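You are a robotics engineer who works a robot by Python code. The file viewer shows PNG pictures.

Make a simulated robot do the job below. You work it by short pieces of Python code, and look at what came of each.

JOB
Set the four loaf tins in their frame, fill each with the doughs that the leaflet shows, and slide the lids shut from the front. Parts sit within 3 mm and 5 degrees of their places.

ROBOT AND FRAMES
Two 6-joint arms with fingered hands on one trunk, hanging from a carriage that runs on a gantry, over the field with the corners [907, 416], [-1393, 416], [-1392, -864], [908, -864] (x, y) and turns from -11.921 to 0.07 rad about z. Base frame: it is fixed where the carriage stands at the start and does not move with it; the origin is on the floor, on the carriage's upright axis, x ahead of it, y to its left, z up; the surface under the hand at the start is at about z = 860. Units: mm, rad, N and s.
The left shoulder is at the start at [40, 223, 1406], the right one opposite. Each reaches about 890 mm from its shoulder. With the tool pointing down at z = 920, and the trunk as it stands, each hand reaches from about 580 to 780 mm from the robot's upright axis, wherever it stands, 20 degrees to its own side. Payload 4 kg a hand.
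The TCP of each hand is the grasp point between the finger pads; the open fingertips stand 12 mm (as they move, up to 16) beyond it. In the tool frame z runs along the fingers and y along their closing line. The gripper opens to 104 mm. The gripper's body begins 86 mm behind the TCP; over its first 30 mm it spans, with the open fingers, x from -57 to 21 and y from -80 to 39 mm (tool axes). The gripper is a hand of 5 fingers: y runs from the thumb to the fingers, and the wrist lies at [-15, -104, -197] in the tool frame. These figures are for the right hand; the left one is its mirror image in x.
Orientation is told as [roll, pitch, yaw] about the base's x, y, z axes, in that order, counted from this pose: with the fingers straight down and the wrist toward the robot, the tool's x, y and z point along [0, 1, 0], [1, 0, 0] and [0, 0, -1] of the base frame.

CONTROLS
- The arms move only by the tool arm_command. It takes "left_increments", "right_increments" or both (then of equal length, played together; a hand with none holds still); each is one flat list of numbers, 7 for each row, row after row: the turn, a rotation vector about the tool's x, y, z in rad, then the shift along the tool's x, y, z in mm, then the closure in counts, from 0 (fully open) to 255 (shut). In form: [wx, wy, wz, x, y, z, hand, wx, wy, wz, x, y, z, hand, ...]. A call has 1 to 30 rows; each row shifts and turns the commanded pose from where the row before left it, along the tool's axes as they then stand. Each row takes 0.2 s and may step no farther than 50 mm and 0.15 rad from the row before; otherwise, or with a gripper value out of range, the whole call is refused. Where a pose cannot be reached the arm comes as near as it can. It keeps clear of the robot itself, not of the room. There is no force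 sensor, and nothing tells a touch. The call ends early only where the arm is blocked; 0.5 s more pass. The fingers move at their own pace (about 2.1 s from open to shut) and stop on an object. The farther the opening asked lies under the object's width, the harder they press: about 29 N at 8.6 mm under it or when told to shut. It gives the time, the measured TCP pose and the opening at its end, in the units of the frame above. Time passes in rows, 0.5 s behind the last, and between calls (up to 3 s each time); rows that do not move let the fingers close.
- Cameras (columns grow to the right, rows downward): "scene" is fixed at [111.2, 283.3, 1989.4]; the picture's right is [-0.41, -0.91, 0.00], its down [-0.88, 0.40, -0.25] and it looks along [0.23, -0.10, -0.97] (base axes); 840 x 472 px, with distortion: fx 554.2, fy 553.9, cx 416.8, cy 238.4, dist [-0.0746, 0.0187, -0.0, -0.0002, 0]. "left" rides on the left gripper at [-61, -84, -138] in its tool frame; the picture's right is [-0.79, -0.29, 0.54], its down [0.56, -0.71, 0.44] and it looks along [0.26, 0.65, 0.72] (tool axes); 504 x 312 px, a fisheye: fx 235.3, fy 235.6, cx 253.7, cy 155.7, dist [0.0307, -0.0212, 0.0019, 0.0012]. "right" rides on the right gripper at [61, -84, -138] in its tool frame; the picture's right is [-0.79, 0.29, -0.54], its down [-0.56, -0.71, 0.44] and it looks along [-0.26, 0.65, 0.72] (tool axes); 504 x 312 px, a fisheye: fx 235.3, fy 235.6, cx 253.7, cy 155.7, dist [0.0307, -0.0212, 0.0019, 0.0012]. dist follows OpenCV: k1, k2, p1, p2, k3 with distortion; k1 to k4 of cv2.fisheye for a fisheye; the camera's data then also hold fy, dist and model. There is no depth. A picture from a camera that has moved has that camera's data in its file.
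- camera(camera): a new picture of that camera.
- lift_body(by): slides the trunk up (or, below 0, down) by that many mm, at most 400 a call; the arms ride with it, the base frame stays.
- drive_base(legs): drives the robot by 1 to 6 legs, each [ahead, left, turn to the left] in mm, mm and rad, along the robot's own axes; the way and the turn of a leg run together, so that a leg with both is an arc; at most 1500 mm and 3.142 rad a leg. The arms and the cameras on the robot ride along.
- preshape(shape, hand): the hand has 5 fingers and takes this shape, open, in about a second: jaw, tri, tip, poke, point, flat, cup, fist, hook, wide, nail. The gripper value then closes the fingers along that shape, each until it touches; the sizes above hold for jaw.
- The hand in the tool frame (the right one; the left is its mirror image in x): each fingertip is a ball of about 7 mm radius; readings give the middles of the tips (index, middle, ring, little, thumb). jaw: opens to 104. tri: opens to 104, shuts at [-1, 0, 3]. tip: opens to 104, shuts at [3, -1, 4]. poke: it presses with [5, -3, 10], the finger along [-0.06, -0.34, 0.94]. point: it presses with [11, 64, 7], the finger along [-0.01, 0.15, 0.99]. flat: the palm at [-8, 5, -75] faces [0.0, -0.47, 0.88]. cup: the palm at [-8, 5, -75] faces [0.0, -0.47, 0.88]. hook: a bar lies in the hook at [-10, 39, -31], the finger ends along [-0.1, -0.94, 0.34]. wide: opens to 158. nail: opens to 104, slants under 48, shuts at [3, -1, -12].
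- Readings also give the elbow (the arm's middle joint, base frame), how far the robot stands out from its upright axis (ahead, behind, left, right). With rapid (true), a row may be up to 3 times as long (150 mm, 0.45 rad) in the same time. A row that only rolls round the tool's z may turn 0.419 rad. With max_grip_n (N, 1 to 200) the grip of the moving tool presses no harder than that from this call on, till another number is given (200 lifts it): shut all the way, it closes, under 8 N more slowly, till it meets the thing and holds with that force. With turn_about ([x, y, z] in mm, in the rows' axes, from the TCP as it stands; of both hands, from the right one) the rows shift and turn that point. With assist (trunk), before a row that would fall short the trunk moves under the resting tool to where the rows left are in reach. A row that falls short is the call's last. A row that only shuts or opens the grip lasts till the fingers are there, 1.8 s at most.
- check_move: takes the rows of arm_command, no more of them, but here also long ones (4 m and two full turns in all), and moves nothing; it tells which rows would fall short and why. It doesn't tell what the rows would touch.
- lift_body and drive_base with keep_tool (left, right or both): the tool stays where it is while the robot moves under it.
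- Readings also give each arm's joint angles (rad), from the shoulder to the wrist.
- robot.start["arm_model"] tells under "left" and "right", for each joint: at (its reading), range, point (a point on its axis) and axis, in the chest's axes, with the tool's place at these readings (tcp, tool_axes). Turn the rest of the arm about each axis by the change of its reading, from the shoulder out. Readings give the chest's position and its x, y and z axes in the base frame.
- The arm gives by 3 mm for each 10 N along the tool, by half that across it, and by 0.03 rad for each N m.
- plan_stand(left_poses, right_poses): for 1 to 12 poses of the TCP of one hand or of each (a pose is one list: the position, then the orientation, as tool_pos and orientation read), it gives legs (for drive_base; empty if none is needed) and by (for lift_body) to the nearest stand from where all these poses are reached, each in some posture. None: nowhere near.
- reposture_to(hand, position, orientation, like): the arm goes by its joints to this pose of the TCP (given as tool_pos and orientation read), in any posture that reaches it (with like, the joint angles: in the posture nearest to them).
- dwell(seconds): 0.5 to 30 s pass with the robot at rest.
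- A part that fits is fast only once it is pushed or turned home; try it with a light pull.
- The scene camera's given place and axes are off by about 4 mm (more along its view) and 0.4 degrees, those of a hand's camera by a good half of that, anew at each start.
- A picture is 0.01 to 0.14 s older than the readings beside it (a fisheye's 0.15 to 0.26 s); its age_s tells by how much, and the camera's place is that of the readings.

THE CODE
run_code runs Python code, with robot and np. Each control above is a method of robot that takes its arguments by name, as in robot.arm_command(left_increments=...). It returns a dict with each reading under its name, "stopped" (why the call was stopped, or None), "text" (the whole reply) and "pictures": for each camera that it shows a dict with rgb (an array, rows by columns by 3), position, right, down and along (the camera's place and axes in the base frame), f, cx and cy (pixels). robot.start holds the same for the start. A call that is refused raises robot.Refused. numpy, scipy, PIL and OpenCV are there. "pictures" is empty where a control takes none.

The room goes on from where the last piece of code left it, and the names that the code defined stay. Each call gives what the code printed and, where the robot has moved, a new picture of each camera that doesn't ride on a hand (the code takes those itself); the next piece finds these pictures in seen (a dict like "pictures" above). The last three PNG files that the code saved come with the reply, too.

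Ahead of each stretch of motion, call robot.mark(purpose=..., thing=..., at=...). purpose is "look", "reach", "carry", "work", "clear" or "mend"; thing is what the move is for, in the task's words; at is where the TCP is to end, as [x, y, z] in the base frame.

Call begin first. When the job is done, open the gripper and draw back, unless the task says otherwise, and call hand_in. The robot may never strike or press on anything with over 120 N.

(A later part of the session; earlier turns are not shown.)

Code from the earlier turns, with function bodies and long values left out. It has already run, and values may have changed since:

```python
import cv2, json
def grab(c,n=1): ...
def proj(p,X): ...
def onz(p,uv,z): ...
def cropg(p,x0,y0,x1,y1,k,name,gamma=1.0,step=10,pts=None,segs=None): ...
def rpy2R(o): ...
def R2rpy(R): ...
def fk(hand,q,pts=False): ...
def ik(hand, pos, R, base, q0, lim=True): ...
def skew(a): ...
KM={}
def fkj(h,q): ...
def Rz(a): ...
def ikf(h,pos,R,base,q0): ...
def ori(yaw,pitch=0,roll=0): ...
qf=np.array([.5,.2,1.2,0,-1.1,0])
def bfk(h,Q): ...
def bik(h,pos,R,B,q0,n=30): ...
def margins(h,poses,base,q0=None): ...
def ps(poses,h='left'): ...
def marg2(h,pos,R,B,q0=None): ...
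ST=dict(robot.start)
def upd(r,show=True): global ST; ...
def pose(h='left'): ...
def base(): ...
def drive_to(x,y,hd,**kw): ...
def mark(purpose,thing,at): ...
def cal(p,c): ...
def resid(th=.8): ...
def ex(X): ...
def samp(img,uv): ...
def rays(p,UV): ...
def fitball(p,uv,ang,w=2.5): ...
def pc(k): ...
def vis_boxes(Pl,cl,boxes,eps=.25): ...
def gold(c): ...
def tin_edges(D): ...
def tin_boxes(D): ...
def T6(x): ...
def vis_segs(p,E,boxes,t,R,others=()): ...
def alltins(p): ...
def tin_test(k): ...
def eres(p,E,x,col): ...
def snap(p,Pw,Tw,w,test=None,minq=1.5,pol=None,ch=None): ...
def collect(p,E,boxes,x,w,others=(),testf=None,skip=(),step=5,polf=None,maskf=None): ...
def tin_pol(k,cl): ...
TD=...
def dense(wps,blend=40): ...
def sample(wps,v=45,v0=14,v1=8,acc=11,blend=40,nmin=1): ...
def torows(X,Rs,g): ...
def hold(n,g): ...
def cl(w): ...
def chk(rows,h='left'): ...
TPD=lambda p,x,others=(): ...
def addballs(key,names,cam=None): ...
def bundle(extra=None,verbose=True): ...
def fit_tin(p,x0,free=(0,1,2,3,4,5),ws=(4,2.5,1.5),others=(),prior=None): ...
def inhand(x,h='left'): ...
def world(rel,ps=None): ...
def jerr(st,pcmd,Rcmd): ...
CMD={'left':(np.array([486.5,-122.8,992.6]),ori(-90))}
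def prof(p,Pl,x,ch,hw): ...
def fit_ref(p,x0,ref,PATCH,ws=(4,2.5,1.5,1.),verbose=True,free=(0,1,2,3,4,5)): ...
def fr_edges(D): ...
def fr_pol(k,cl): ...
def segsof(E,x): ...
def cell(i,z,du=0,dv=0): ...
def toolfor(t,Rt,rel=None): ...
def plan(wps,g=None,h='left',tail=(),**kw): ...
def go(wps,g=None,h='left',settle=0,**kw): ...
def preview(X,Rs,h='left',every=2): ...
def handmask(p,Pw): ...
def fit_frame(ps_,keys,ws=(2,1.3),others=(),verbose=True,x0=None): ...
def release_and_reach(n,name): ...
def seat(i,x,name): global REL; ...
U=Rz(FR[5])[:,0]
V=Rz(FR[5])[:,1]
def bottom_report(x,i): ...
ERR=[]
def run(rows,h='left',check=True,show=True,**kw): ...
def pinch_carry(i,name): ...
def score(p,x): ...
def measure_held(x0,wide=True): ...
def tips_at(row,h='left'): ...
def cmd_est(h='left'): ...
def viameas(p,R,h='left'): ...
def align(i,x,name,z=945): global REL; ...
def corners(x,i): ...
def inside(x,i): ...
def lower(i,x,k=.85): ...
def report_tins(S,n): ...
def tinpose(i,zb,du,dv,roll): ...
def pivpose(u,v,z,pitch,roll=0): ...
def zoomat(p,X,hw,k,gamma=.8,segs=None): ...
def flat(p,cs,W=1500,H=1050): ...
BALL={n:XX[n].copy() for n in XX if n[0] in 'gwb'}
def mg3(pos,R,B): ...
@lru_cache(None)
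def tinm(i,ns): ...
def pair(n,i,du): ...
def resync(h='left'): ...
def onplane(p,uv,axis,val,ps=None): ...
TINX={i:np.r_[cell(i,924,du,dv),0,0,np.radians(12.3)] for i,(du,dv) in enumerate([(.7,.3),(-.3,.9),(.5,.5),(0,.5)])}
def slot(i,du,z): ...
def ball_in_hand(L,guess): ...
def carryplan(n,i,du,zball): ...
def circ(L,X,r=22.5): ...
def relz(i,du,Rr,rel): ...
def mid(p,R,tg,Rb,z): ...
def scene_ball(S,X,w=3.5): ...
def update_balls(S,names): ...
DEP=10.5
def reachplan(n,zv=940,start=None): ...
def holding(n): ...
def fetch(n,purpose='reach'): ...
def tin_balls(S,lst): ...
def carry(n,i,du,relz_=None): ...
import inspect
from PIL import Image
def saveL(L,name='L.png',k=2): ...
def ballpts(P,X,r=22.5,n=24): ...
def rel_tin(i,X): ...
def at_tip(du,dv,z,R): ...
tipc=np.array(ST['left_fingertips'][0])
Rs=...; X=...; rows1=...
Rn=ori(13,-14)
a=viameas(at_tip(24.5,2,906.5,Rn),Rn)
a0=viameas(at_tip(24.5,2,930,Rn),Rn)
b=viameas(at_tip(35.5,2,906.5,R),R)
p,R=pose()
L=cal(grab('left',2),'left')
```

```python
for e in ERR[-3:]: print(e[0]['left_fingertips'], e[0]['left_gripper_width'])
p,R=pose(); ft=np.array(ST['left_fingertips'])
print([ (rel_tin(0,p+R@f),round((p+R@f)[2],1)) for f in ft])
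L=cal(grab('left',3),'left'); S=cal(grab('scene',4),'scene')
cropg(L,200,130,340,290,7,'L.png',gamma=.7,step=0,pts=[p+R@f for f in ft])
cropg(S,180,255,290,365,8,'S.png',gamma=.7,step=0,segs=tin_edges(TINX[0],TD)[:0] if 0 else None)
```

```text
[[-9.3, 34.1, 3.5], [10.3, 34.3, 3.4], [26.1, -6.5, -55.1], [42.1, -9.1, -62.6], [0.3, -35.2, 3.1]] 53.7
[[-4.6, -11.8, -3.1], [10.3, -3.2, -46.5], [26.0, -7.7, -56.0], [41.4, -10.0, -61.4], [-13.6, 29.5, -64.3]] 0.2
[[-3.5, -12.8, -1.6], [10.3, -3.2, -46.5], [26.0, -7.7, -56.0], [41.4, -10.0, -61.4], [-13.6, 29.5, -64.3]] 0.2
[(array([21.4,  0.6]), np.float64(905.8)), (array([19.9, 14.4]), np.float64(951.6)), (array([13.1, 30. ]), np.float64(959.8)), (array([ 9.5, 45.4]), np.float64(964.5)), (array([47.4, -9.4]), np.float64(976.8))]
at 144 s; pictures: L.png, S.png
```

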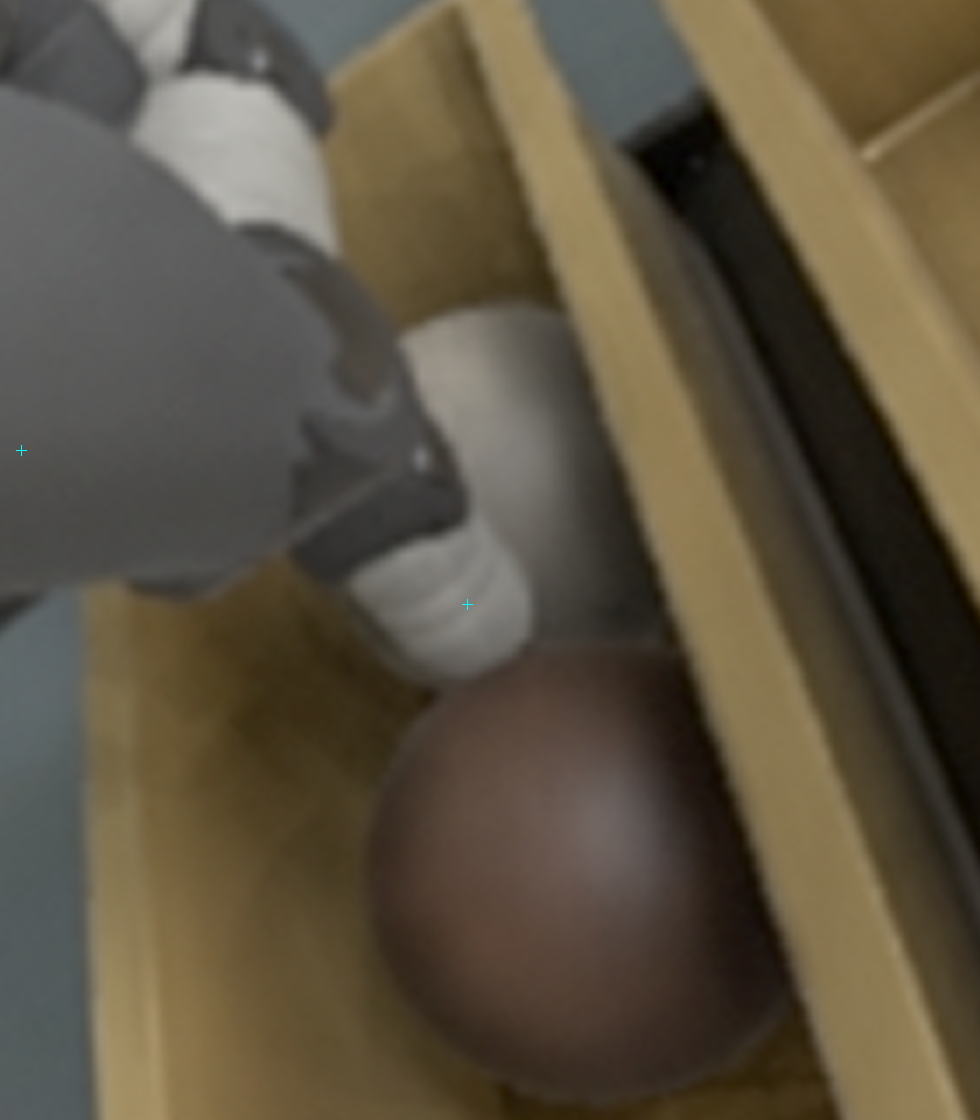

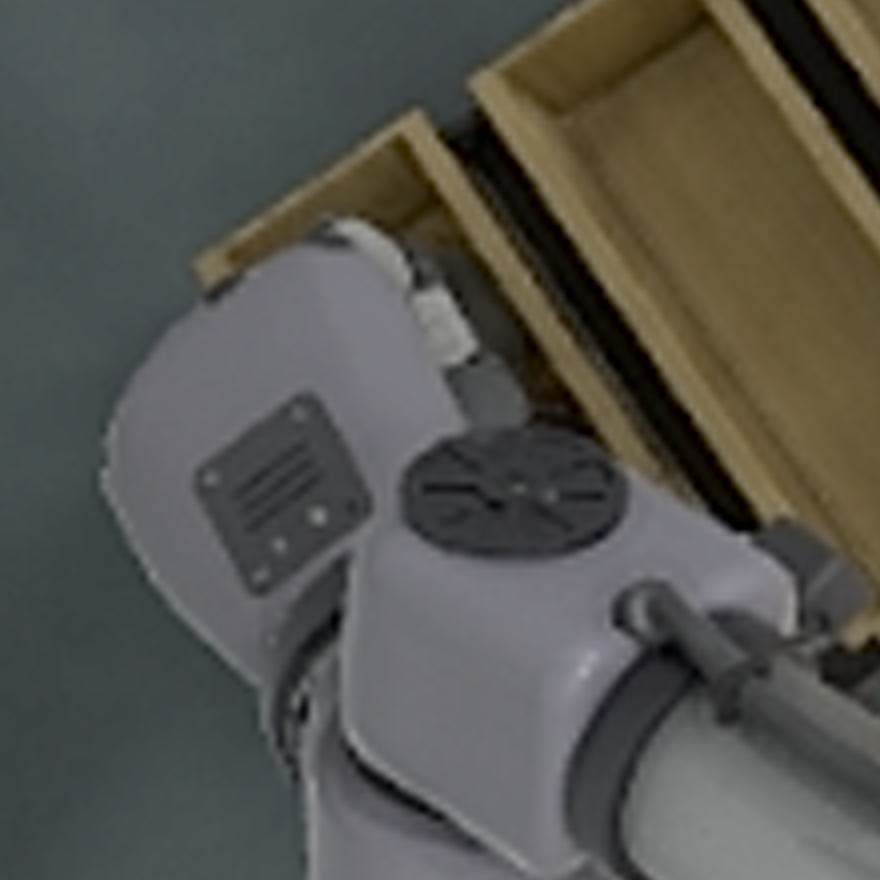

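```python
p,R=CMD['left']
mark('mend','white dough',p+[0,0,30])
go([(p+[0,0,30]-4*U,R)],0,v=20,v0=10,v1=10,settle=1)
p,R=pose(); ft=np.array(ST['left_fingertips']); print(ft)
print([ (rel_tin(0,p+R@f),round((p+R@f)[2],1)) for f in ft])
L=cal(grab('left',3),'left')
cropg(L,130,80,380,312,4,'L.png',gamma=.8,step=0,segs=circ(L,slot(0,56,886)+2*V)+circ(L,slot(0,1.6,886)+2*V),pts=[p+R@f for f in ft])
```

```text
t 145.5 L [406.6, 548.2, 937.9] [  0.   -13.98  12.55] w 0.2 q [-0.154  1.133  0.922  1.869 -0.363 -0.688]
   rows 4 meas-cmd [-1.4  1.5  1.2] [ 0.03  0.27 -0.17]
[[ -3.9 -15.   -4.3]
 [ 10.3  -3.2 -46.5]
 [ 26.   -7.7 -56. ]
 [ 41.4 -10.  -61.4]
 [-13.6  29.5 -64.3]]
[(array([15.4,  2.8]), np.float64(938.4)), (array([16.5, 17. ]), np.float64(982.2)), (array([ 9.8, 32.7]), np.float64(990.4)), (array([ 6.2, 48.1]), np.float64(995.1)), (array([44.1, -6.8]), np.float64(1007.4))]
at 146 s; pictures: scene, L.png
```

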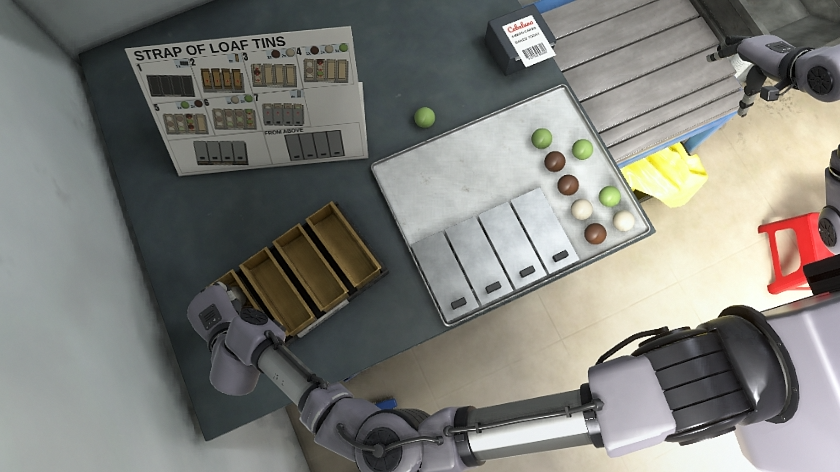

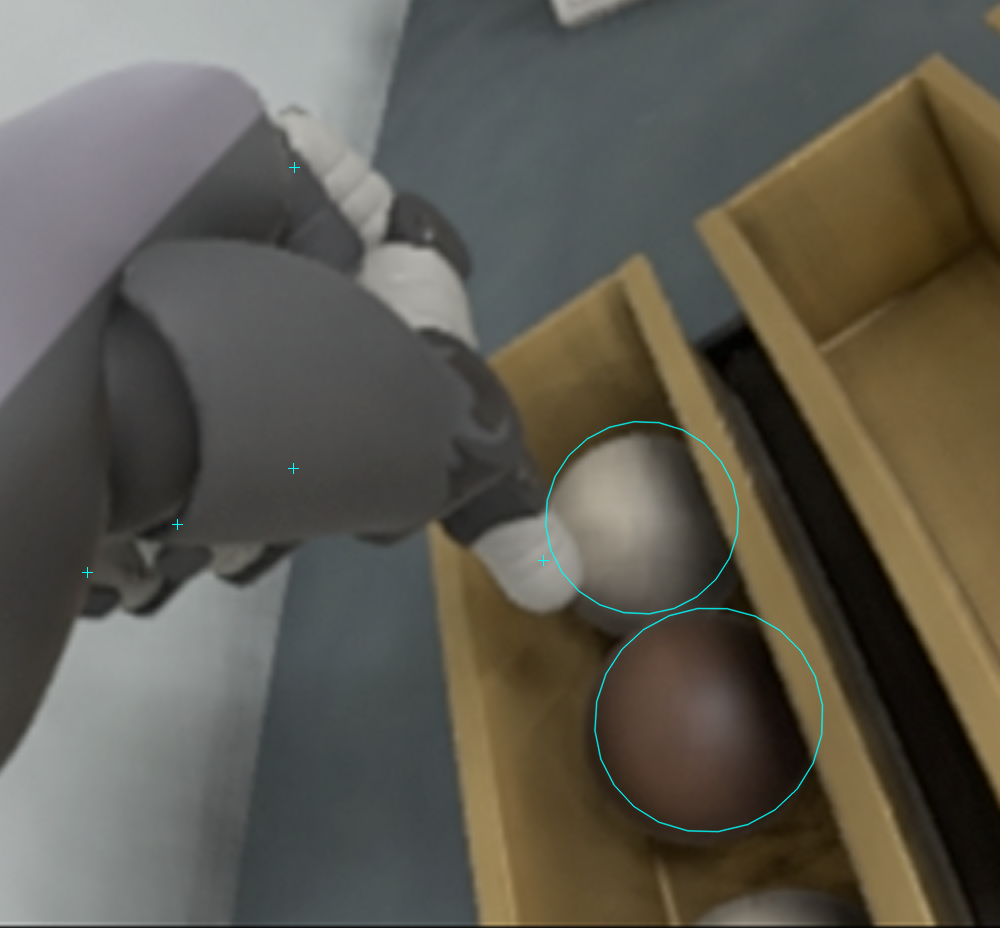

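```python
L=cal(grab('left',4),'left'); S=cal(grab('scene',4),'scene')
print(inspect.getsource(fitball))
def lball(L,X,w=4):
    d=np.linalg.norm(X-L['position']); uv,a,e=fitball(L,proj(L,X),np.arcsin(22.5/d),w=w); uv,a,e=fitball(L,uv,a); Y=onz(L,uv,X[2]); return Y,np.linalg.norm(Y-L['position'])*np.sin(a),e
Y1=lball(L,slot(0,52,886)+2*V); Y2=lball(L,slot(0,0,886)+3*V)
print(rel_tin(0,Y1[0]),Y1[1:],rel_tin(0,Y2[0]),Y2[1:])
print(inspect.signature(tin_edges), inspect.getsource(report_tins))
cropg(L,220,130,360,312,6,'L.png',gamma=.7,step=0,segs=circ(L,Y1[0])+circ(L,Y2[0]))
```

```text
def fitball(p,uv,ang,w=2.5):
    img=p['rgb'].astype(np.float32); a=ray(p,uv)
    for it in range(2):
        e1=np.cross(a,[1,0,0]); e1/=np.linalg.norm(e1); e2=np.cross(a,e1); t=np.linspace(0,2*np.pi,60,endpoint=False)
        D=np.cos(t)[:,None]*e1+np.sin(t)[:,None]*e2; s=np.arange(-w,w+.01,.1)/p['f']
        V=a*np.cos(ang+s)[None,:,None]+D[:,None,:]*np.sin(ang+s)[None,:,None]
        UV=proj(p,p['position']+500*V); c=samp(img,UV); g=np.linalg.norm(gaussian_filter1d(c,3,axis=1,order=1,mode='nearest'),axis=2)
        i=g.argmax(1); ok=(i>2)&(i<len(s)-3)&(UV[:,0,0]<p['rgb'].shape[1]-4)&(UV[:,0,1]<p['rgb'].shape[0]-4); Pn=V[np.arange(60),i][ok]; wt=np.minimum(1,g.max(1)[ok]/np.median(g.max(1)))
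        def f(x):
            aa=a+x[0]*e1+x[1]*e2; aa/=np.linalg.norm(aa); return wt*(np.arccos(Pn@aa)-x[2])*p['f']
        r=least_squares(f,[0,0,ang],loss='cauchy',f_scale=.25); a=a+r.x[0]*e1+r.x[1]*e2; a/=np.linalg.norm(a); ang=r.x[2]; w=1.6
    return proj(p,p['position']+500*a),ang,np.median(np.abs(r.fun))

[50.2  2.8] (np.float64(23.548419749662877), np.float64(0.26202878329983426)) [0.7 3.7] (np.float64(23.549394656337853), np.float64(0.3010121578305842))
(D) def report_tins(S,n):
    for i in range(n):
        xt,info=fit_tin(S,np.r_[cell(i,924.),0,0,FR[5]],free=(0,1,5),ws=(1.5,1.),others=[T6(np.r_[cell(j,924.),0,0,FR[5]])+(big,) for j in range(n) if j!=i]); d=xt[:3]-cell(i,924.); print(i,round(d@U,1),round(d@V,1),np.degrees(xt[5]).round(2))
at 146 s; pictures: L.png
```

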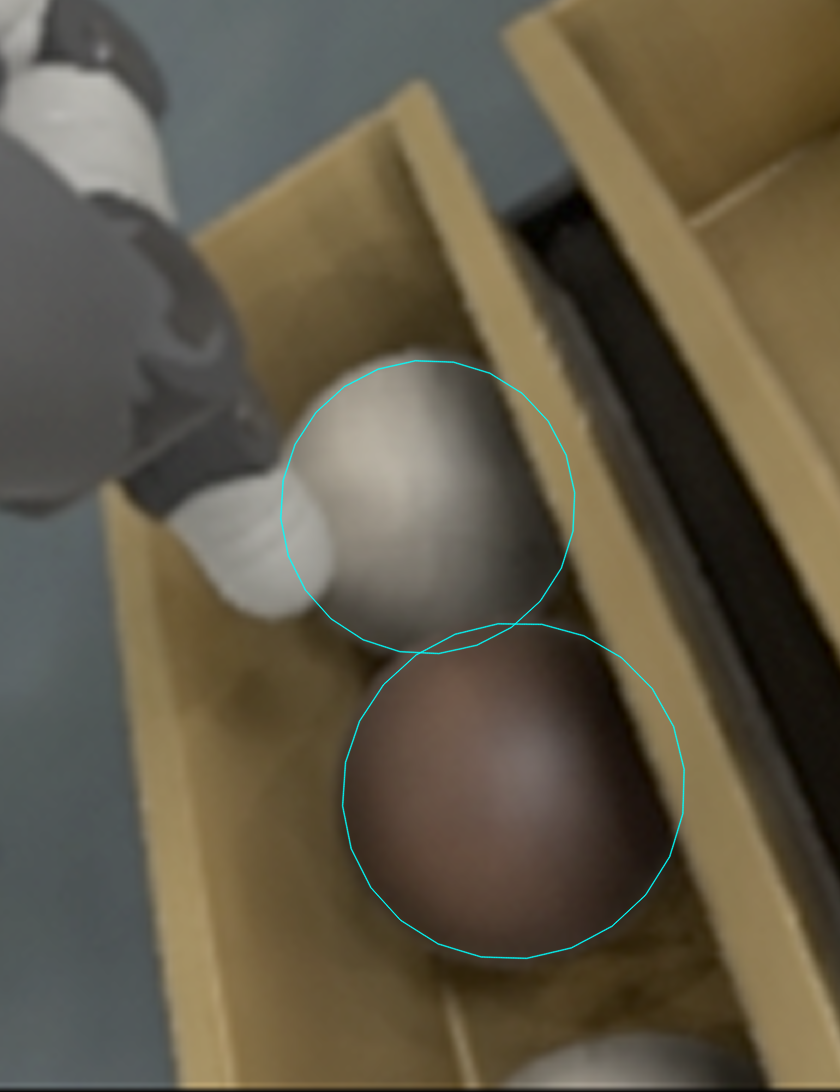

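```python
tipc=np.array(ST['left_fingertips'][0]); 
for yw,pt in [(15,-12),(16,-10),(14,-14),(18,-8)]:
    Rn=ori(yw,pt)
    a=viameas(at_tip(26.5,3,907,Rn),Rn); b=(a[0]+10*U,a[1]); a0=viameas(at_tip(26.5,3,925,Rn),Rn)
    rows1,X,Rs=plan([a0+(8,),a+(3,),b],0,v=16,v0=10,v1=3,acc=3); ok=chk(rows1+hold(1,0)); print(yw,pt,ok); preview(X,Rs,every=4)
    if ok[0]: break
assert ok[0]
mark('mend','white dough',b[0]); run(rows1+hold(1,0),check=False)
p,R=pose(); ft=np.array(ST['left_fingertips']); print(ft[0],rel_tin(0,p+R@ft[0]),(p+R@ft[0])[2])
L=cal(grab('left',3),'left')
cropg(L,200,130,360,312,6,'L.png',gamma=.7,step=0,segs=circ(L,slot(0,56,886)+2.8*V,23.5)+circ(L,Y2[0],23.5))
```

```text
15 -12 (True, 'every row is in reach')
0 [408. 547. 937.] [-0.16  1.13  0.93  1.87 -0.35 -0.68] [0.2]
4 [420. 550. 905.] [ 0.14  1.    0.66  1.69 -0.48 -0.79] [0.31]
6 [428. 552. 905.] [ 0.3   0.98  0.51  1.69 -0.53 -0.92] [0.16]
t 147.4 L [426.8, 552.0, 905.0] [ -0.17 -12.26  15.18] w 0.2 q [ 0.293  0.977  0.504  1.695 -0.536 -0.922]
   rows 7 meas-cmd [-1.5  0.   0.3] [-0.09 -0.03 -0.02]
[ -3.2 -14.4  -3. ] [36.9  2.3] 904.8828025963496
at 147 s; pictures: scene, L.png
```

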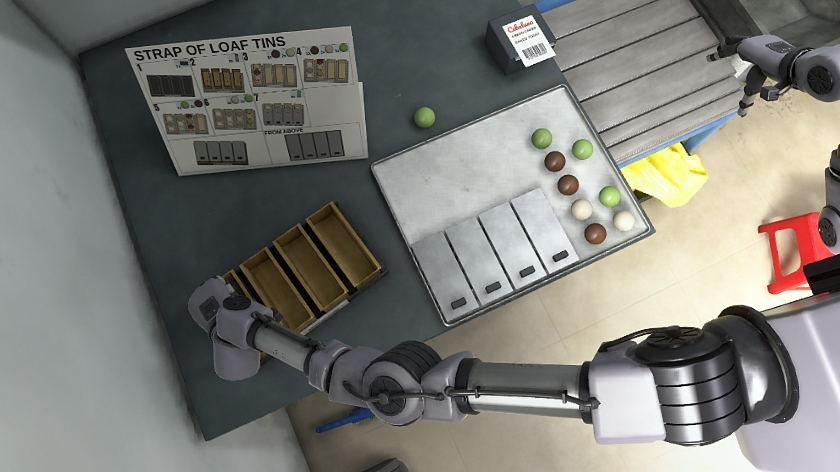

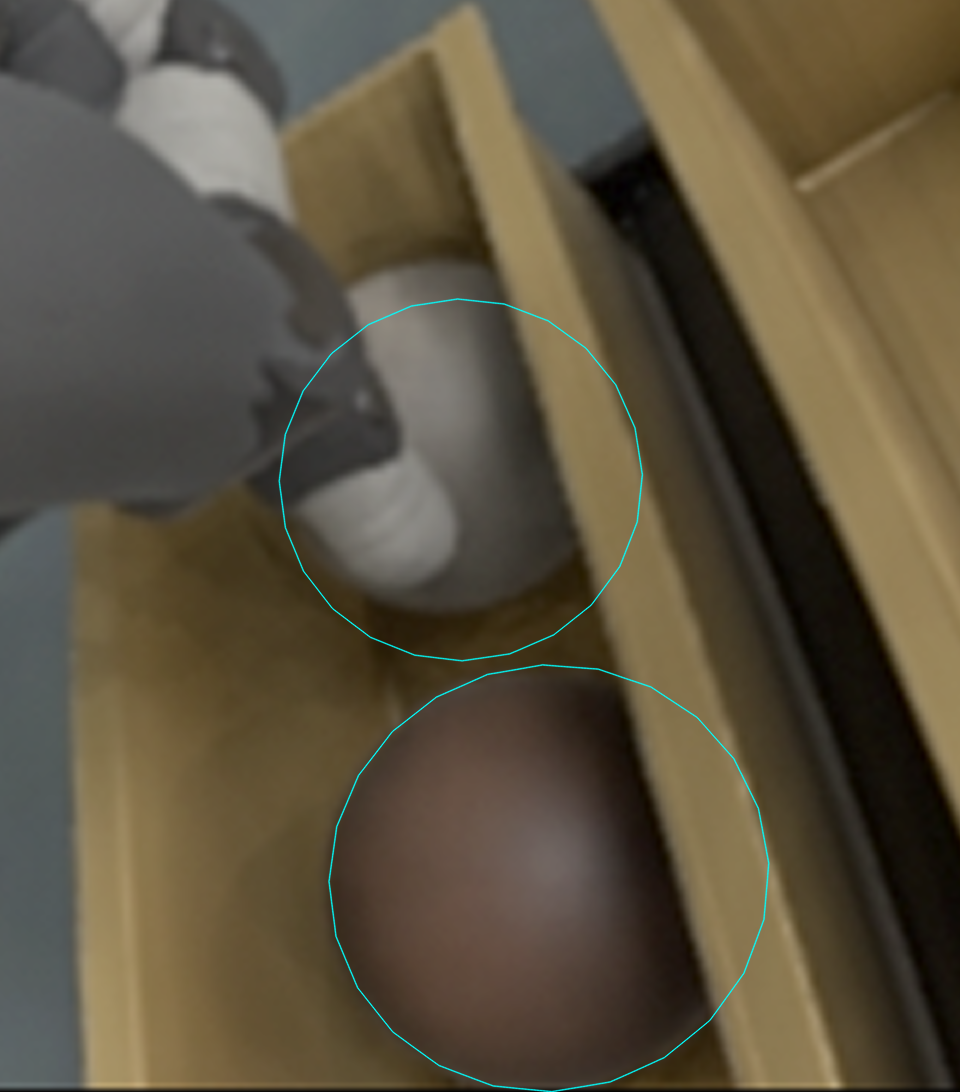

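```python
import time
print(KM['left']['rg'], qf)
def mg4(pos,R,B):
    Q,m=bik('left',pos,R,B,qf,n=20); rg=KM['left']['rg']; sv=np.linalg.svd(bfk('left',Q)[2],compute_uv=False)[:,-1]
    mm=np.minimum(np.minimum(np.minimum(Q-rg[:,0],rg[:,1]-Q).min(1)*2,Q[:,2]-.3),np.minimum(np.abs(Q[:,4])-.15,sv/100))
    mm=np.minimum(mm,(Q[:,1]+.22)*2)
    return np.where(m<-.15,np.minimum(m,mm),mm)
gx,gy,gh=np.meshgrid(np.arange(-460,-39,30.),np.arange(-300,181,30.),np.arange(-.8,.06,.12),indexing='ij')
BG=np.c_[gx.ravel(),gy.ravel(),gh.ravel(),np.full(gx.size,1406.)]; print(BG.shape)
t=time.time(); m=mg4(BALL['w3']+[0,0,10],ori(-60),BG); print(time.time()-t,(m>.15).sum())
print({k:v.round(0) for k,v in BALL.items()})
```

```text
[[-1.152  2.967]
 [-0.401  2.566]
 [ 0.035  2.513]
 [-2.862  2.862]
 [-2.007  2.007]
 [-3.002  3.002]] [ 0.5  0.2  1.2  0.  -1.1  0. ]
(2040, 4)
0.5456249713897705 653
{'b1': array([ 546., -200.,  880.]), 'b2': array([ 418., -190.,  879.]), 'b3': array([ 358., -190.,  879.]), 'b4': array([ 238., -190.,  879.]), 'g1': array([633.,  24., 876.]), 'g2': array([ 478., -190.,  879.]), 'g3': array([ 418., -260.,  879.]), 'g4': array([ 298., -260.,  879.]), 'w1': array([ 637., -121.,  876.]), 'w2': array([ 528., -280.,  879.]), 'w3': array([ 298., -190.,  879.]), 'w4': array([ 238., -259.,  880.])}
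at 147 s; pictures: none, as the robot has not moved
```

```python
rem=['b2','b3','b4','g1','g2','g3','g4','w3','w4']
YP=[-80,-65,-50,-35,-20,0,20]
t=time.time()
MP={(n,y):np.minimum(mg4(BALL[n]+[0,0,10],ori(y),BG),mg4(BALL[n]+[0,0,65],ori(y),BG)) for n in rem for y in YP if (n=='g1' or y<10)}
print(time.time()-t)
```

```text
56.44387888908386
at 147 s; pictures: none, as the robot has not moved
```

```python
t=time.time(); MS={}
for i in (1,2,3):
    for du in (0,56,-56):
        for y in ([4,12,20] if du==0 else [-30,-10,12,35,55]):
            MS[i,du,y]=np.minimum(mg4(slot(i,du,902 if du==0 else 935),ori(y),BG),mg4(slot(i,du,964),ori(y),BG))
print(time.time()-t)
FP=[((-9,38,4),8.5),((10,38,4),8.5),((0,-39,3),8.8),((-10.5,46,-6),10),((11,46,-7),10),((-1,-46,-10),11),((26,22,-30),9),((42,15,-35),9)]
def pclear(n,y,left):
    R=ori(y); p=BALL[n]+[0,0,DEP]; c=99
    for q,r in FP:
        w=p+R@np.array(q)
        for k in left:
            if k!=n: c=min(c,np.linalg.norm(w-BALL[k])-r-22.5)
    return c
for n in rem: print(n,[round(pclear(n,y,rem)) for y in YP])
```

```text
43.84831690788269
b2 [-4, -2, 6, -3, -10, -9, -10]
b3 [17, 16, 6, -3, -10, -9, -11]
b4 [-5, -3, 6, -3, -10, -8, -10]
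g1 [99, 99, 99, 99, 99, 99, 99]
g2 [32, 26, 16, 6, -3, -9, -3]
g3 [0, 7, 17, 20, 28, 24, 20]
g4 [0, 7, 14, 4, -4, -9, -3]
w3 [-4, -2, 6, -3, -10, -9, -11]
w4 [-1, 7, 5, -4, -10, -9, -10]
at 147 s; pictures: none, as the robot has not moved
```

```python
import itertools, functools
SL={ (i,du):np.max([MS[k] for k in MS if k[:2]==(i,du)],0) for i in (1,2,3) for du in (0,56,-56)}
@functools.lru_cache(None)
def pickm(n,left):
    ys=[y for y in YP if (n,y) in MP and pclear(n,y,left)>=4]
    return np.max([MP[n,y] for y in ys],0) if ys else np.full(len(BG),-9.)
res=[]
for order1 in ([(1,0,'w'),(1,56,'b'),(1,-56,'g')],[(1,0,'w'),(1,-56,'g'),(1,56,'b')]):
  seq=order1+[(2,0,'g'),(2,56,'b'),(2,-56,'b'),(3,0,'w'),(3,56,'g'),(3,-56,'g')]
  for W in itertools.permutations(['w3','w4']):
    for Bn in itertools.permutations(['b2','b3','b4']):
      for G in itertools.permutations(['g1','g2','g3','g4']):
        it={'w':iter(W),'b':iter(Bn),'g':iter(G)}; ns=[next(it[c]) for _,_,c in seq]
        M=np.array([np.minimum(pickm(n,frozenset(ns[k:])),SL[seq[k][:2]]) for k,n in enumerate(ns)])
        pre=np.minimum.accumulate(M,0); suf=np.minimum.accumulate(M[::-1],0)[::-1]
        res.append((pre[-1].max(),9,ns,seq,pre[-1].argmax(),pre[-1].argmax()))
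        for k in range(1,9): res.append((min(pre[k-1].max(),suf[k].max()),k,ns,seq,pre[k-1].argmax(),suf[k].argmax()))
for kk in range(1,10):
    b=max([r for r in res if r[1]==kk],key=lambda r:r[0]); print(round(b[0],2),kk,b[2],[s[1] for s in b[3][:3]],BG[b[4]].round(2),BG[b[5]].round(2))
```

```text
-0.23 1 ['w4', 'b2', 'g1', 'g2', 'b3', 'b4', 'w3', 'g3', 'g4'] [0, 56, -56] [-400.    90.    -0.8 1406. ] [-160.   -210.     -0.32 1406.  ]
0.1 2 ['w4', 'g4', 'b2', 'g1', 'b3', 'b4', 'w3', 'g2', 'g3'] [0, -56, 56] [-370.      0.     -0.68 1406.  ] [-100.  -270.    -0.2 1406. ]
0.05 3 ['w3', 'b2', 'g1', 'g2', 'b3', 'b4', 'w4', 'g3', 'g4'] [0, 56, -56] [ -40.  -300.    -0.2 1406. ] [-280.   -150.     -0.56 1406.  ]
0.05 4 ['w3', 'b2', 'g1', 'g2', 'b3', 'b4', 'w4', 'g3', 'g4'] [0, 56, -56] [ -40.  -300.    -0.2 1406. ] [-310.    -90.     -0.56 1406.  ]
0.05 5 ['w3', 'b2', 'g1', 'g2', 'b3', 'b4', 'w4', 'g3', 'g4'] [0, 56, -56] [ -40.  -300.    -0.2 1406. ] [-310.   -120.     -0.56 1406.  ]
-0.06 6 ['w3', 'b2', 'g1', 'g2', 'b3', 'b4', 'w4', 'g3', 'g4'] [0, 56, -56] [ -70.  -300.    -0.2 1406. ] [-280.   -150.     -0.56 1406.  ]
-0.17 7 ['w3', 'b2', 'g2', 'g3', 'b3', 'b4', 'w4', 'g1', 'g4'] [0, 56, -56] [-250.   -120.     -0.44 1406.  ] [-100.  -300.    -0.2 1406. ]
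-0.17 8 ['w3', 'b2', 'g2', 'g3', 'b3', 'b4', 'w4', 'g4', 'g1'] [0, 56, -56] [-250.   -120.     -0.44 1406.  ] [ -40.    -30.     -0.32 1406.  ]
-0.24 9 ['w3', 'b2', 'g1', 'g2', 'b3', 'b4', 'w4', 'g3', 'g4'] [0, 56, -56] [-160.   -240.     -0.32 1406.  ] [-160.   -240.     -0.32 1406.  ]
at 147 s; pictures: none, as the robot has not moved
```

```python
B0=np.array([base()])
for n in rem: print(n,[(y,round(float(min(mg4(BALL[n]+[0,0,10],ori(y),B0)[0],mg4(BALL[n]+[0,0,65],ori(y),B0)[0])),2)) for y in YP])
for i in (1,2,3):
    for du in (0,56,-56): print(i,du,[(y,round(float(mg4(slot(i,du,902 if du==0 else 935),ori(y),B0)[0]),2)) for y in (-30,-10,12,35,55)])
```

```text
b2 [(-80, -0.1), (-65, -0.21), (-50, -0.35), (-35, -0.52), (-20, -0.68), (0, -0.83), (20, -0.89)]
b3 [(-80, -0.29), (-65, -0.42), (-50, -0.6), (-35, -0.8), (-20, -0.99), (0, -1.16), (20, -1.21)]
b4 [(-80, -0.84), (-65, -1.03), (-50, -1.28), (-35, -1.57), (-20, -1.88), (0, -2.26), (20, -2.33)]
g1 [(-80, -0.4), (-65, -0.31), (-50, -0.23), (-35, 0.36), (-20, 0.5), (0, 0.52), (20, 0.42)]
g2 [(-80, 0.05), (-65, -0.04), (-50, -0.16), (-35, -0.3), (-20, -0.44), (0, -0.57), (20, -0.64)]
g3 [(-80, -0.41), (-65, -0.53), (-50, -0.68), (-35, -0.83), (-20, -0.95), (0, -1.05), (20, -1.06)]
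g4 [(-80, -0.95), (-65, -1.12), (-50, -1.33), (-35, -1.55), (-20, -1.75), (0, -1.86), (20, -1.78)]
w3 [(-80, -0.54), (-65, -0.7), (-50, -0.91), (-35, -1.14), (-20, -1.38), (0, -1.6), (20, -1.63)]
w4 [(-80, -1.3), (-65, -1.52), (-50, -1.79), (-35, -2.09), (-20, -2.44), (0, -2.95), (20, -2.39)]
1 0 [(-30, 0.2), (-10, 0.41), (12, 0.35), (35, 0.5), (55, 0.73)]
1 56 [(-30, -0.26), (-10, 0.32), (12, 0.45), (35, 0.59), (55, 0.7)]
1 -56 [(-30, 0.33), (-10, -0.05), (12, -0.22), (35, -0.22), (55, 0.24)]
2 0 [(-30, 0.5), (-10, 0.44), (12, 0.46), (35, 0.69), (55, 0.88)]
2 56 [(-30, 0.42), (-10, 0.52), (12, 0.6), (35, 0.77), (55, 0.86)]
2 -56 [(-30, 0.21), (-10, -0.11), (12, -0.21), (35, 0.29), (55, 0.52)]
3 0 [(-30, 0.58), (-10, 0.55), (12, 0.64), (35, 0.87), (55, 0.98)]
3 56 [(-30, 0.61), (-10, 0.66), (12, 0.75), (35, 0.94), (55, 0.97)]
3 -56 [(-30, 0.25), (-10, 0.25), (12, 0.44), (35, 0.63), (55, 0.73)]
at 147 s; pictures: none, as the robot has not moved
```

```python
gx,gy,gh,gz=np.meshgrid(np.arange(-440,-159,20.),np.arange(-220,101,20.),np.arange(-.9,-.29,.1),[1340.,1406.],indexing='ij')
BG2=np.c_[gx.ravel(),gy.ravel(),gh.ravel(),gz.ravel()]
# critical ones first
m=np.max([mg4(slot(1,56,935),ori(y),BG2) for y in (35,55,70)],0); k=m>0; BG2=BG2[k]; m=m[k]
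m=np.minimum(m,np.max([mg4(BALL['w4']+[0,0,10],ori(y),BG2) for y in (-65,-50)],0)); k=m>0; BG2=BG2[k]; m=m[k]; print(len(BG2))
YP2=[-80,-65,-50,-35,-20]
rem2=[n for n in rem if n!='g1']
MP2={(n,y):np.minimum(mg4(BALL[n]+[0,0,10],ori(y),BG2),mg4(BALL[n]+[0,0,65],ori(y),BG2)) for n in rem2 for y in YP2}
MS2={(i,du,y):np.minimum(mg4(slot(i,du,902 if (du==0 and y==12) else 935),ori(y),BG2),mg4(slot(i,du,964),ori(y),BG2)) for i in (1,2,3) for du in (0,56,-56) for y in (-10,12,35,55,70) if (i,du)!=(1,-56)}
allp=np.min([np.max([MP2[n,y] for y in YP2 if pclear(n,y,rem2)>=4],0) for n in rem2],0)
alls=np.min([np.max([MS2[i,du,y] for y in (-10,12,35,55,70)],0) for i in (1,2,3) for du in (0,56,-56) if (i,du)!=(1,-56)],0)
mids=np.min([MS2[i,0,12] for i in (2,3)],0)
tot=np.minimum(allp,alls)
for j in np.argsort(-tot)[:12]: print(BG2[j].round(2),round(allp[j],2),round(alls[j],2),round(mids[j],2),round(MS2[1,0,12][j],2))
```

```text
422
[-280.   -80.    -0.6 1406. ] 0.01 0.17 -0.22 -0.22
[-300.  -120.    -0.5 1340. ] -0.03 0.03 0.09 0.01
[-300.   -80.    -0.6 1406. ] -0.05 0.16 0.22 0.06
[-280.  -100.    -0.6 1406. ] 0.09 -0.21 -0.22 -0.21
[-320.   -40.    -0.6 1340. ] -0.21 0.18 -0.29 -0.34
[-320.   -60.    -0.6 1340. ] 0.05 -0.21 -0.29 -0.32
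[-320.   -60.    -0.7 1406. ] -0.22 -0.21 -0.22 -0.22
[-300.   -20.    -0.7 1406. ] -0.21 -0.22 -0.3 -0.3
[-300.   -60.    -0.6 1406. ] -0.23 0.31 0.23 0.01
[-320.   -80.    -0.6 1340. ] 0.14 -0.23 -0.29 -0.28
[-280.  -140.    -0.5 1340. ] -0.03 -0.23 -0.26 -0.23
[-280.     0.    -0.7 1406. ] -0.05 -0.24 -0.35 -0.38
at 147 s; pictures: none, as the robot has not moved
```

```python
gx,gy,gh,gz=np.meshgrid(np.arange(-600,-239,30.),np.arange(-150,301,30.),np.arange(-.9,.08,.12),[1340.,1406.],indexing='ij')
BG3=np.c_[gx.ravel(),gy.ravel(),gh.ravel(),gz.ravel()]; print(len(BG3))
LY=[137,59,-18.5,-96]
ML=[]
for i in range(4):
    a=mg4(np.array([225,LY[i],890.]),ori(0,-4),BG3); a2=mg4(np.array([225,LY[i],945.]),ori(0,-4),BG3)
    b=mg4(slot(i,-240,940),ori(12,-4),BG3); c=mg4(slot(i,-65,938),ori(12,-4),BG3)
    ML.append(np.min([a,a2,b,c],0))
for grp in [(0,1,2,3),(0,1,2),(1,2,3),(0,1),(2,3),(0,),(3,)]:
    t=np.min([ML[i] for i in grp],0); print(grp,[(BG3[j].round(2).tolist(),round(t[j],2)) for j in np.argsort(-t)[:3]])
```

```text
3744
(0, 1, 2, 3) [([-480.0, 90.0, -0.54, 1406.0], np.float64(0.0)), ([-450.0, 30.0, -0.42, 1406.0], np.float64(-0.13)), ([-450.0, 60.0, -0.42, 1406.0], np.float64(-0.19))]
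(0, 1, 2) [([-480.0, 120.0, -0.54, 1406.0], np.float64(0.14)), ([-480.0, 210.0, -0.66, 1406.0], np.float64(0.12)), ([-510.0, 120.0, -0.54, 1406.0], np.float64(0.09))]
(1, 2, 3) [([-480.0, 120.0, -0.66, 1406.0], np.float64(0.18)), ([-510.0, 90.0, -0.66, 1406.0], np.float64(0.17)), ([-480.0, 30.0, -0.54, 1406.0], np.float64(0.17))]
(0, 1) [([-510.0, 210.0, -0.66, 1406.0], np.float64(0.4)), ([-480.0, 300.0, -0.78, 1406.0], np.float64(0.34)), ([-510.0, 150.0, -0.54, 1406.0], np.float64(0.32))]
(2, 3) [([-450.0, 210.0, -0.9, 1406.0], np.float64(0.35)), ([-480.0, 60.0, -0.66, 1406.0], np.float64(0.33)), ([-480.0, 150.0, -0.78, 1406.0], np.float64(0.31))]
(0,) [([-510.0, 240.0, -0.66, 1406.0], np.float64(0.55)), ([-510.0, 270.0, -0.66, 1406.0], np.float64(0.46)), ([-480.0, 240.0, -0.66, 1406.0], np.float64(0.46))]
(3,) [([-480.0, 150.0, -0.9, 1406.0], np.float64(0.54)), ([-450.0, 150.0, -0.9, 1406.0], np.float64(0.51)), ([-480.0, 0.0, -0.66, 1406.0], np.float64(0.51))]
at 147 s; pictures: none, as the robot has not moved
```

```python
gx,gy,gh,gz=np.meshgrid(np.arange(-330,-259,10.),np.arange(-140,-49,10.),np.arange(-.66,-.47,.04),[1370.,1406.],indexing='ij')
BG2=np.c_[gx.ravel(),gy.ravel(),gh.ravel(),gz.ravel()]; print(len(BG2))
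YP2=[-80,-70,-62,-50,-35]
MP2={(n,y):np.minimum(mg4(BALL[n]+[0,0,10],ori(y),BG2),mg4(BALL[n]+[0,0,65],ori(y),BG2)) for n in rem2 for y in YP2}
YS=(-10,12,35,55,75)
MS2={(i,du,y):np.minimum(mg4(slot(i,du,902 if (du==0 and y==12) else 935),ori(y),BG2),mg4(slot(i,du,964),ori(y),BG2)) for i in (1,2,3) for du in (0,56,-56) for y in YS if (i,du)!=(1,-56)}
SL2={(i,du):np.max([MS2[i,du,y] for y in YS],0) for i in (1,2,3) for du in (0,56,-56) if (i,du)!=(1,-56)}
@functools.lru_cache(None)
def pickm2(n,left):
    ys=[y for y in YP2 if pclear(n,y,left)>=4]
    return np.max([MP2[n,y] for y in ys],0) if ys else np.full(len(BG2),-9.)
alls=np.min(list(SL2.values()),0); res=[]
seq=[(1,0,'w'),(1,56,'b'),(2,0,'g'),(2,56,'b'),(2,-56,'b'),(3,0,'w'),(3,56,'g'),(3,-56,'g')]
for W in itertools.permutations(['w3','w4']):
    for Bn in itertools.permutations(['b2','b3','b4']):
      for G in itertools.permutations(['g2','g3','g4']):
        it={'w':iter(W),'b':iter(Bn),'g':iter(G)}; ns=[next(it[c]) for _,_,c in seq]
        M=np.minimum(alls,np.min([pickm2(n,frozenset(ns[k:])) for k,n in enumerate(ns)],0)); res.append((M.max(),ns,M.argmax()))
res.sort(key=lambda r:-r[0])
for r in res[:6]: print(round(r[0],2),r[1],BG2[r[2]].round(2))
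j=res[0][2]; ns=res[0][1]
for k,n in enumerate(ns): print(n,[(y,round(MP2[n,y][j],2),round(pclear(n,y,ns[k:]))) for y in YP2],seq[k],[(y,round(MS2[seq[k][:2]+(y,)][j],2)) for y in YS])
```

```text
800
0.24 ['w3', 'b2', 'g2', 'b3', 'b4', 'w4', 'g3', 'g4'] [-290.    -80.     -0.62 1406.  ]
0.24 ['w3', 'b2', 'g2', 'b3', 'b4', 'w4', 'g4', 'g3'] [-290.    -80.     -0.62 1406.  ]
0.24 ['w3', 'b2', 'g3', 'b3', 'b4', 'w4', 'g2', 'g4'] [-290.    -80.     -0.62 1406.  ]
0.24 ['w3', 'b2', 'g3', 'b3', 'b4', 'w4', 'g4', 'g2'] [-290.    -80.     -0.62 1406.  ]
0.24 ['w3', 'b2', 'g4', 'b3', 'b4', 'w4', 'g2', 'g3'] [-290.    -80.     -0.62 1406.  ]
0.24 ['w3', 'b2', 'g4', 'b3', 'b4', 'w4', 'g3', 'g2'] [-290.    -80.     -0.62 1406.  ]
w3 [(-80, np.float64(0.72), -4), (-70, np.float64(0.66), -3), (-62, np.float64(0.59), 0), (-50, np.float64(0.48), 6), (-35, np.float64(0.32), -3)] (1, 0, 'w') [(-10, np.float64(0.22)), (12, np.float64(-0.21)), (35, np.float64(-0.23)), (55, np.float64(0.21)), (75, np.float64(0.37))]
b2 [(-80, np.float64(0.42), -4), (-70, np.float64(0.59), -3), (-62, np.float64(0.67), 0), (-50, np.float64(0.74), 6), (-35, np.float64(0.64), -3)] (1, 56, 'b') [(-10, np.float64(-0.29)), (12, np.float64(0.08)), (35, np.float64(0.28)), (55, np.float64(0.24)), (75, np.float64(-0.24))]
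g2 [(-80, np.float64(-0.34), 32), (-70, np.float64(-0.28), 40), (-62, np.float64(-0.24), 46), (-50, np.float64(0.11), 55), (-35, np.float64(0.3), 55)] (2, 0, 'g') [(-10, np.float64(-0.0)), (12, np.float64(-0.22)), (35, np.float64(0.16)), (55, np.float64(0.41)), (75, np.float64(0.49))]
b3 [(-80, np.float64(0.82), 20), (-70, np.float64(0.78), 17), (-62, np.float64(0.73), 16), (-50, np.float64(0.64), 18), (-35, np.float64(0.51), 16)] (2, 56, 'b') [(-10, np.float64(0.2)), (12, np.float64(0.36)), (35, np.float64(0.47)), (55, np.float64(0.45)), (75, np.float64(0.16))]
b4 [(-80, np.float64(0.57), -5), (-70, np.float64(0.48), -4), (-62, np.float64(0.4), -1), (-50, np.float64(0.25), 6), (-35, np.float64(0.06), 16)] (2, -56, 'b') [(-10, np.float64(-0.35)), (12, np.float64(-0.38)), (35, np.float64(-0.34)), (55, np.float64(-0.26)), (75, np.float64(0.26))]
w4 [(-80, np.float64(0.24), 17), (-70, np.float64(0.15), 17), (-62, np.float64(0.07), 13), (-50, np.float64(-0.06), 5), (-35, np.float64(-0.21), -4)] (3, 0, 'w') [(-10, np.float64(0.2)), (12, np.float64(0.32)), (35, np.float64(0.51)), (55, np.float64(0.61)), (75, np.float64(0.62))]
g3 [(-80, np.float64(-0.23), 89), (-70, np.float64(0.25), 81), (-62, np.float64(0.39), 74), (-50, np.float64(0.49), 65), (-35, np.float64(0.41), 55)] (3, 56, 'g') [(-10, np.float64(0.39)), (12, np.float64(0.51)), (35, np.float64(0.61)), (55, np.float64(0.56)), (75, np.float64(0.26))]
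g4 [(-80, np.float64(0.44), 99), (-70, np.float64(0.36), 99), (-62, np.float64(0.29), 99), (-50, np.float64(0.18), 99), (-35, np.float64(0.05), 99)] (3, -56, 'g') [(-10, np.float64(-0.31)), (12, np.float64(-0.3)), (35, np.float64(-0.21)), (55, np.float64(0.42)), (75, np.float64(0.55))]
at 147 s; pictures: none, as the robot has not moved
```

```python
SL={(i,du):np.max([MS[k] for k in MS if k[:2]==(i,du) and k[2]<=35 and (du!=0 or k[2] in (4,12,20))],0) for i in (1,2,3) for du in (0,56,-56)}
@functools.lru_cache(None)
def pickm(n,left):
    ys=[y for y in YP if (n,y) in MP and y>=-65 and pclear(n,y,left)>=4]
    return np.max([MP[n,y] for y in ys],0) if ys else np.full(len(BG),-9.)
res=[]
for W in itertools.permutations(['w3','w4']):
    for Bn in itertools.permutations(['b2','b3','b4']):
      for G in itertools.permutations(['g2','g3','g4']):
        it={'w':iter(W),'b':iter(Bn),'g':iter(G)}; ns=[next(it[c]) for _,_,c in seq]
        M=np.array([np.minimum(pickm(n,frozenset(ns[k:])),SL[seq[k][:2]]) for k,n in enumerate(ns)])
        pre=np.minimum.accumulate(M,0); suf=np.minimum.accumulate(M[::-1],0)[::-1]
        for k in range(1,8): res.append((min(pre[k-1].max(),suf[k].max()),k,ns,pre[k-1].max(),suf[k].max(),pre[k-1].argmax(),suf[k].argmax()))
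for kk in range(1,8):
    b=max([r for r in res if r[1]==kk],key=lambda r:r[0]+.1*(r[3]+r[4])); print(round(b[3],2),round(b[4],2),kk,b[2],BG[b[5]].round(2),BG[b[6]].round(2))
```

```text
0.28 -0.07 1 ['w4', 'b2', 'g2', 'b3', 'b4', 'w3', 'g3', 'g4'] [-400.    90.    -0.8 1406. ] [-250.   -120.     -0.44 1406.  ]
0.11 0.19 2 ['w4', 'b3', 'g2', 'b2', 'b4', 'w3', 'g3', 'g4'] [-340.      0.     -0.68 1406.  ] [-250.   -180.     -0.44 1406.  ]
0.11 0.28 3 ['w4', 'b3', 'g4', 'b2', 'b4', 'w3', 'g2', 'g3'] [-340.      0.     -0.68 1406.  ] [-190.   -240.     -0.32 1406.  ]
0.15 0.23 4 ['w3', 'b2', 'g4', 'b3', 'b4', 'w4', 'g2', 'g3'] [-310.    -60.     -0.56 1406.  ] [-220.   -270.     -0.44 1406.  ]
0.09 0.26 5 ['w3', 'b2', 'g4', 'b3', 'b4', 'w4', 'g2', 'g3'] [-310.    -60.     -0.56 1406.  ] [-220.   -270.     -0.44 1406.  ]
-0.03 0.39 6 ['w3', 'b2', 'g4', 'b3', 'b4', 'w4', 'g2', 'g3'] [-310.    -60.     -0.56 1406.  ] [-250.   -180.     -0.44 1406.  ]
-0.21 0.6 7 ['w3', 'b2', 'g2', 'b3', 'b4', 'w4', 'g3', 'g4'] [-220.   -180.     -0.44 1406.  ] [-370.   -150.     -0.56 1406.  ]
at 147 s; pictures: none, as the robot has not moved
```

```python
p,R=CMD['left']; tgp=p+[0,0,52]-12*U
mark('clear','white dough',tgp)
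go([(p+[0,0,12]-4*U,R,4),(tgp,ori(12,-6))],0,v=24,v0=10,v1=12,settle=1)
L=cal(grab('left',3),'left')
Y1=lball(L,slot(0,59,886)+2*V); Y2=lball(L,slot(0,0,886)+3*V)
print(rel_tin(0,Y1[0]),Y1[1:],rel_tin(0,Y2[0]),Y2[1:])
cropg(L,200,130,360,312,6,'L.png',gamma=.7,step=0,segs=circ(L,slot(0,56,886)+2.8*V,23.2)+circ(L,Y2[0],23.2))
```

```text
t 148.6 L [414.6, 549.7, 957.2] [-0.11 -5.84 12.03] w 0.2 q [-0.021  1.129  0.894  1.555 -0.576 -0.463]
   rows 5 meas-cmd [-2.   0.3  0.5] [-0.14  0.13  0.02]
[63.2  0.4] (np.float64(23.19252957101063), np.float64(0.24482511700552254)) [-0.1  1.9] (np.float64(23.06022787393604), np.float64(0.43781436222899306))
at 149 s; pictures: scene, L.png
```

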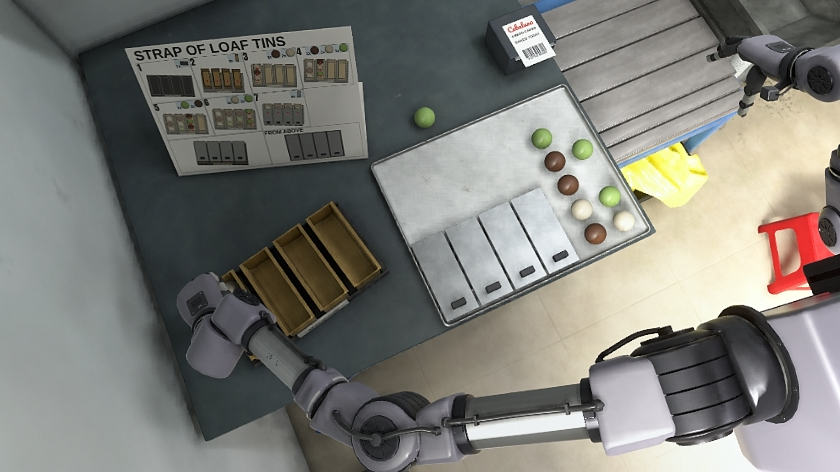

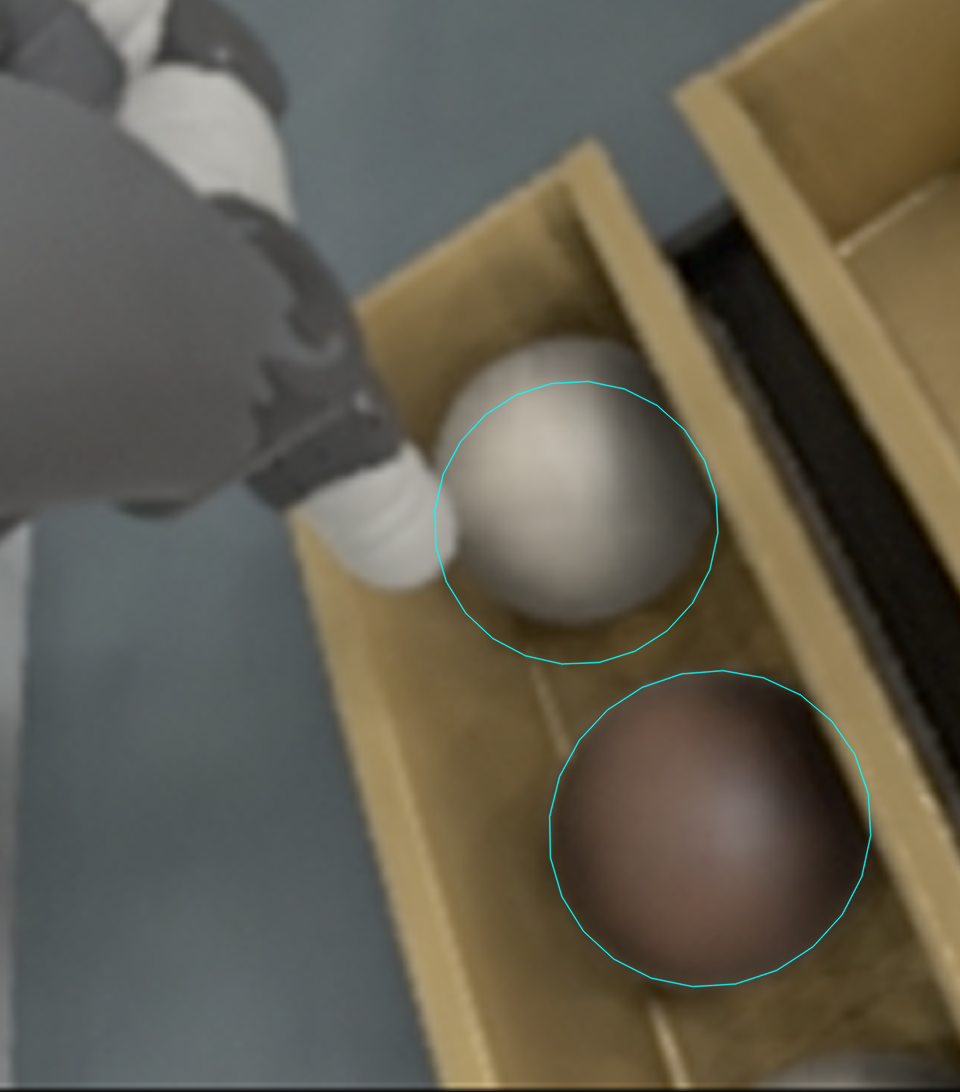

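```python
pics={k:v for k,v in globals().items() if isinstance(v,dict) and 'rgb' in v and 'position' in v}
S=cal(grab('scene',12),'scene')
# leaflet plane from its corners: bottom on the table, top found by making the sheet a rectangle
A=onz(S,(178,175),860); Bq=onz(S,(368,158),860); ex=(Bq-A)/np.linalg.norm(Bq-A)
best=min(((abs((onz(S,(125,48),z)-A)@ex)+abs((onz(S,(351,26),z)-Bq)@ex),z) for z in np.arange(950,1250,2.))); print(best)
Tq=(onz(S,(125,48),best[1])+onz(S,(351,26),best[1]))/2; ey=Tq-(A+Bq)/2; ey-=ex*(ey@ex); Hh=np.linalg.norm(ey); ey/=Hh; Wd=np.linalg.norm(Bq-A); print(Wd,Hh,ey)
def rect(p,k=4,x0=0,x1=None,y0=0,y1=None):
    xs=np.arange(x0,x1 or Wd,1/k); ys=np.arange(y1 or Hh,y0,-1/k); X,Y=np.meshgrid(xs,ys)
    uv=proj(p,A+X[...,None]*ex+Y[...,None]*ey).astype(np.float32)
    return cv2.remap(p['rgb'],uv[...,0],uv[...,1],cv2.INTER_CUBIC)
Image.fromarray(rect(S,3)).save('S.png')
Image.fromarray(np.vstack([rect(pics[k],2.2) for k in ('L0','L5')])).save('L.png')
```

```text
(np.float64(0.4753071856437344), np.float64(1118.0))
424.440471134444 300.4274382394527 [ 0.483 -0.17   0.859]
at 149 s; pictures: S.png, L.png
```

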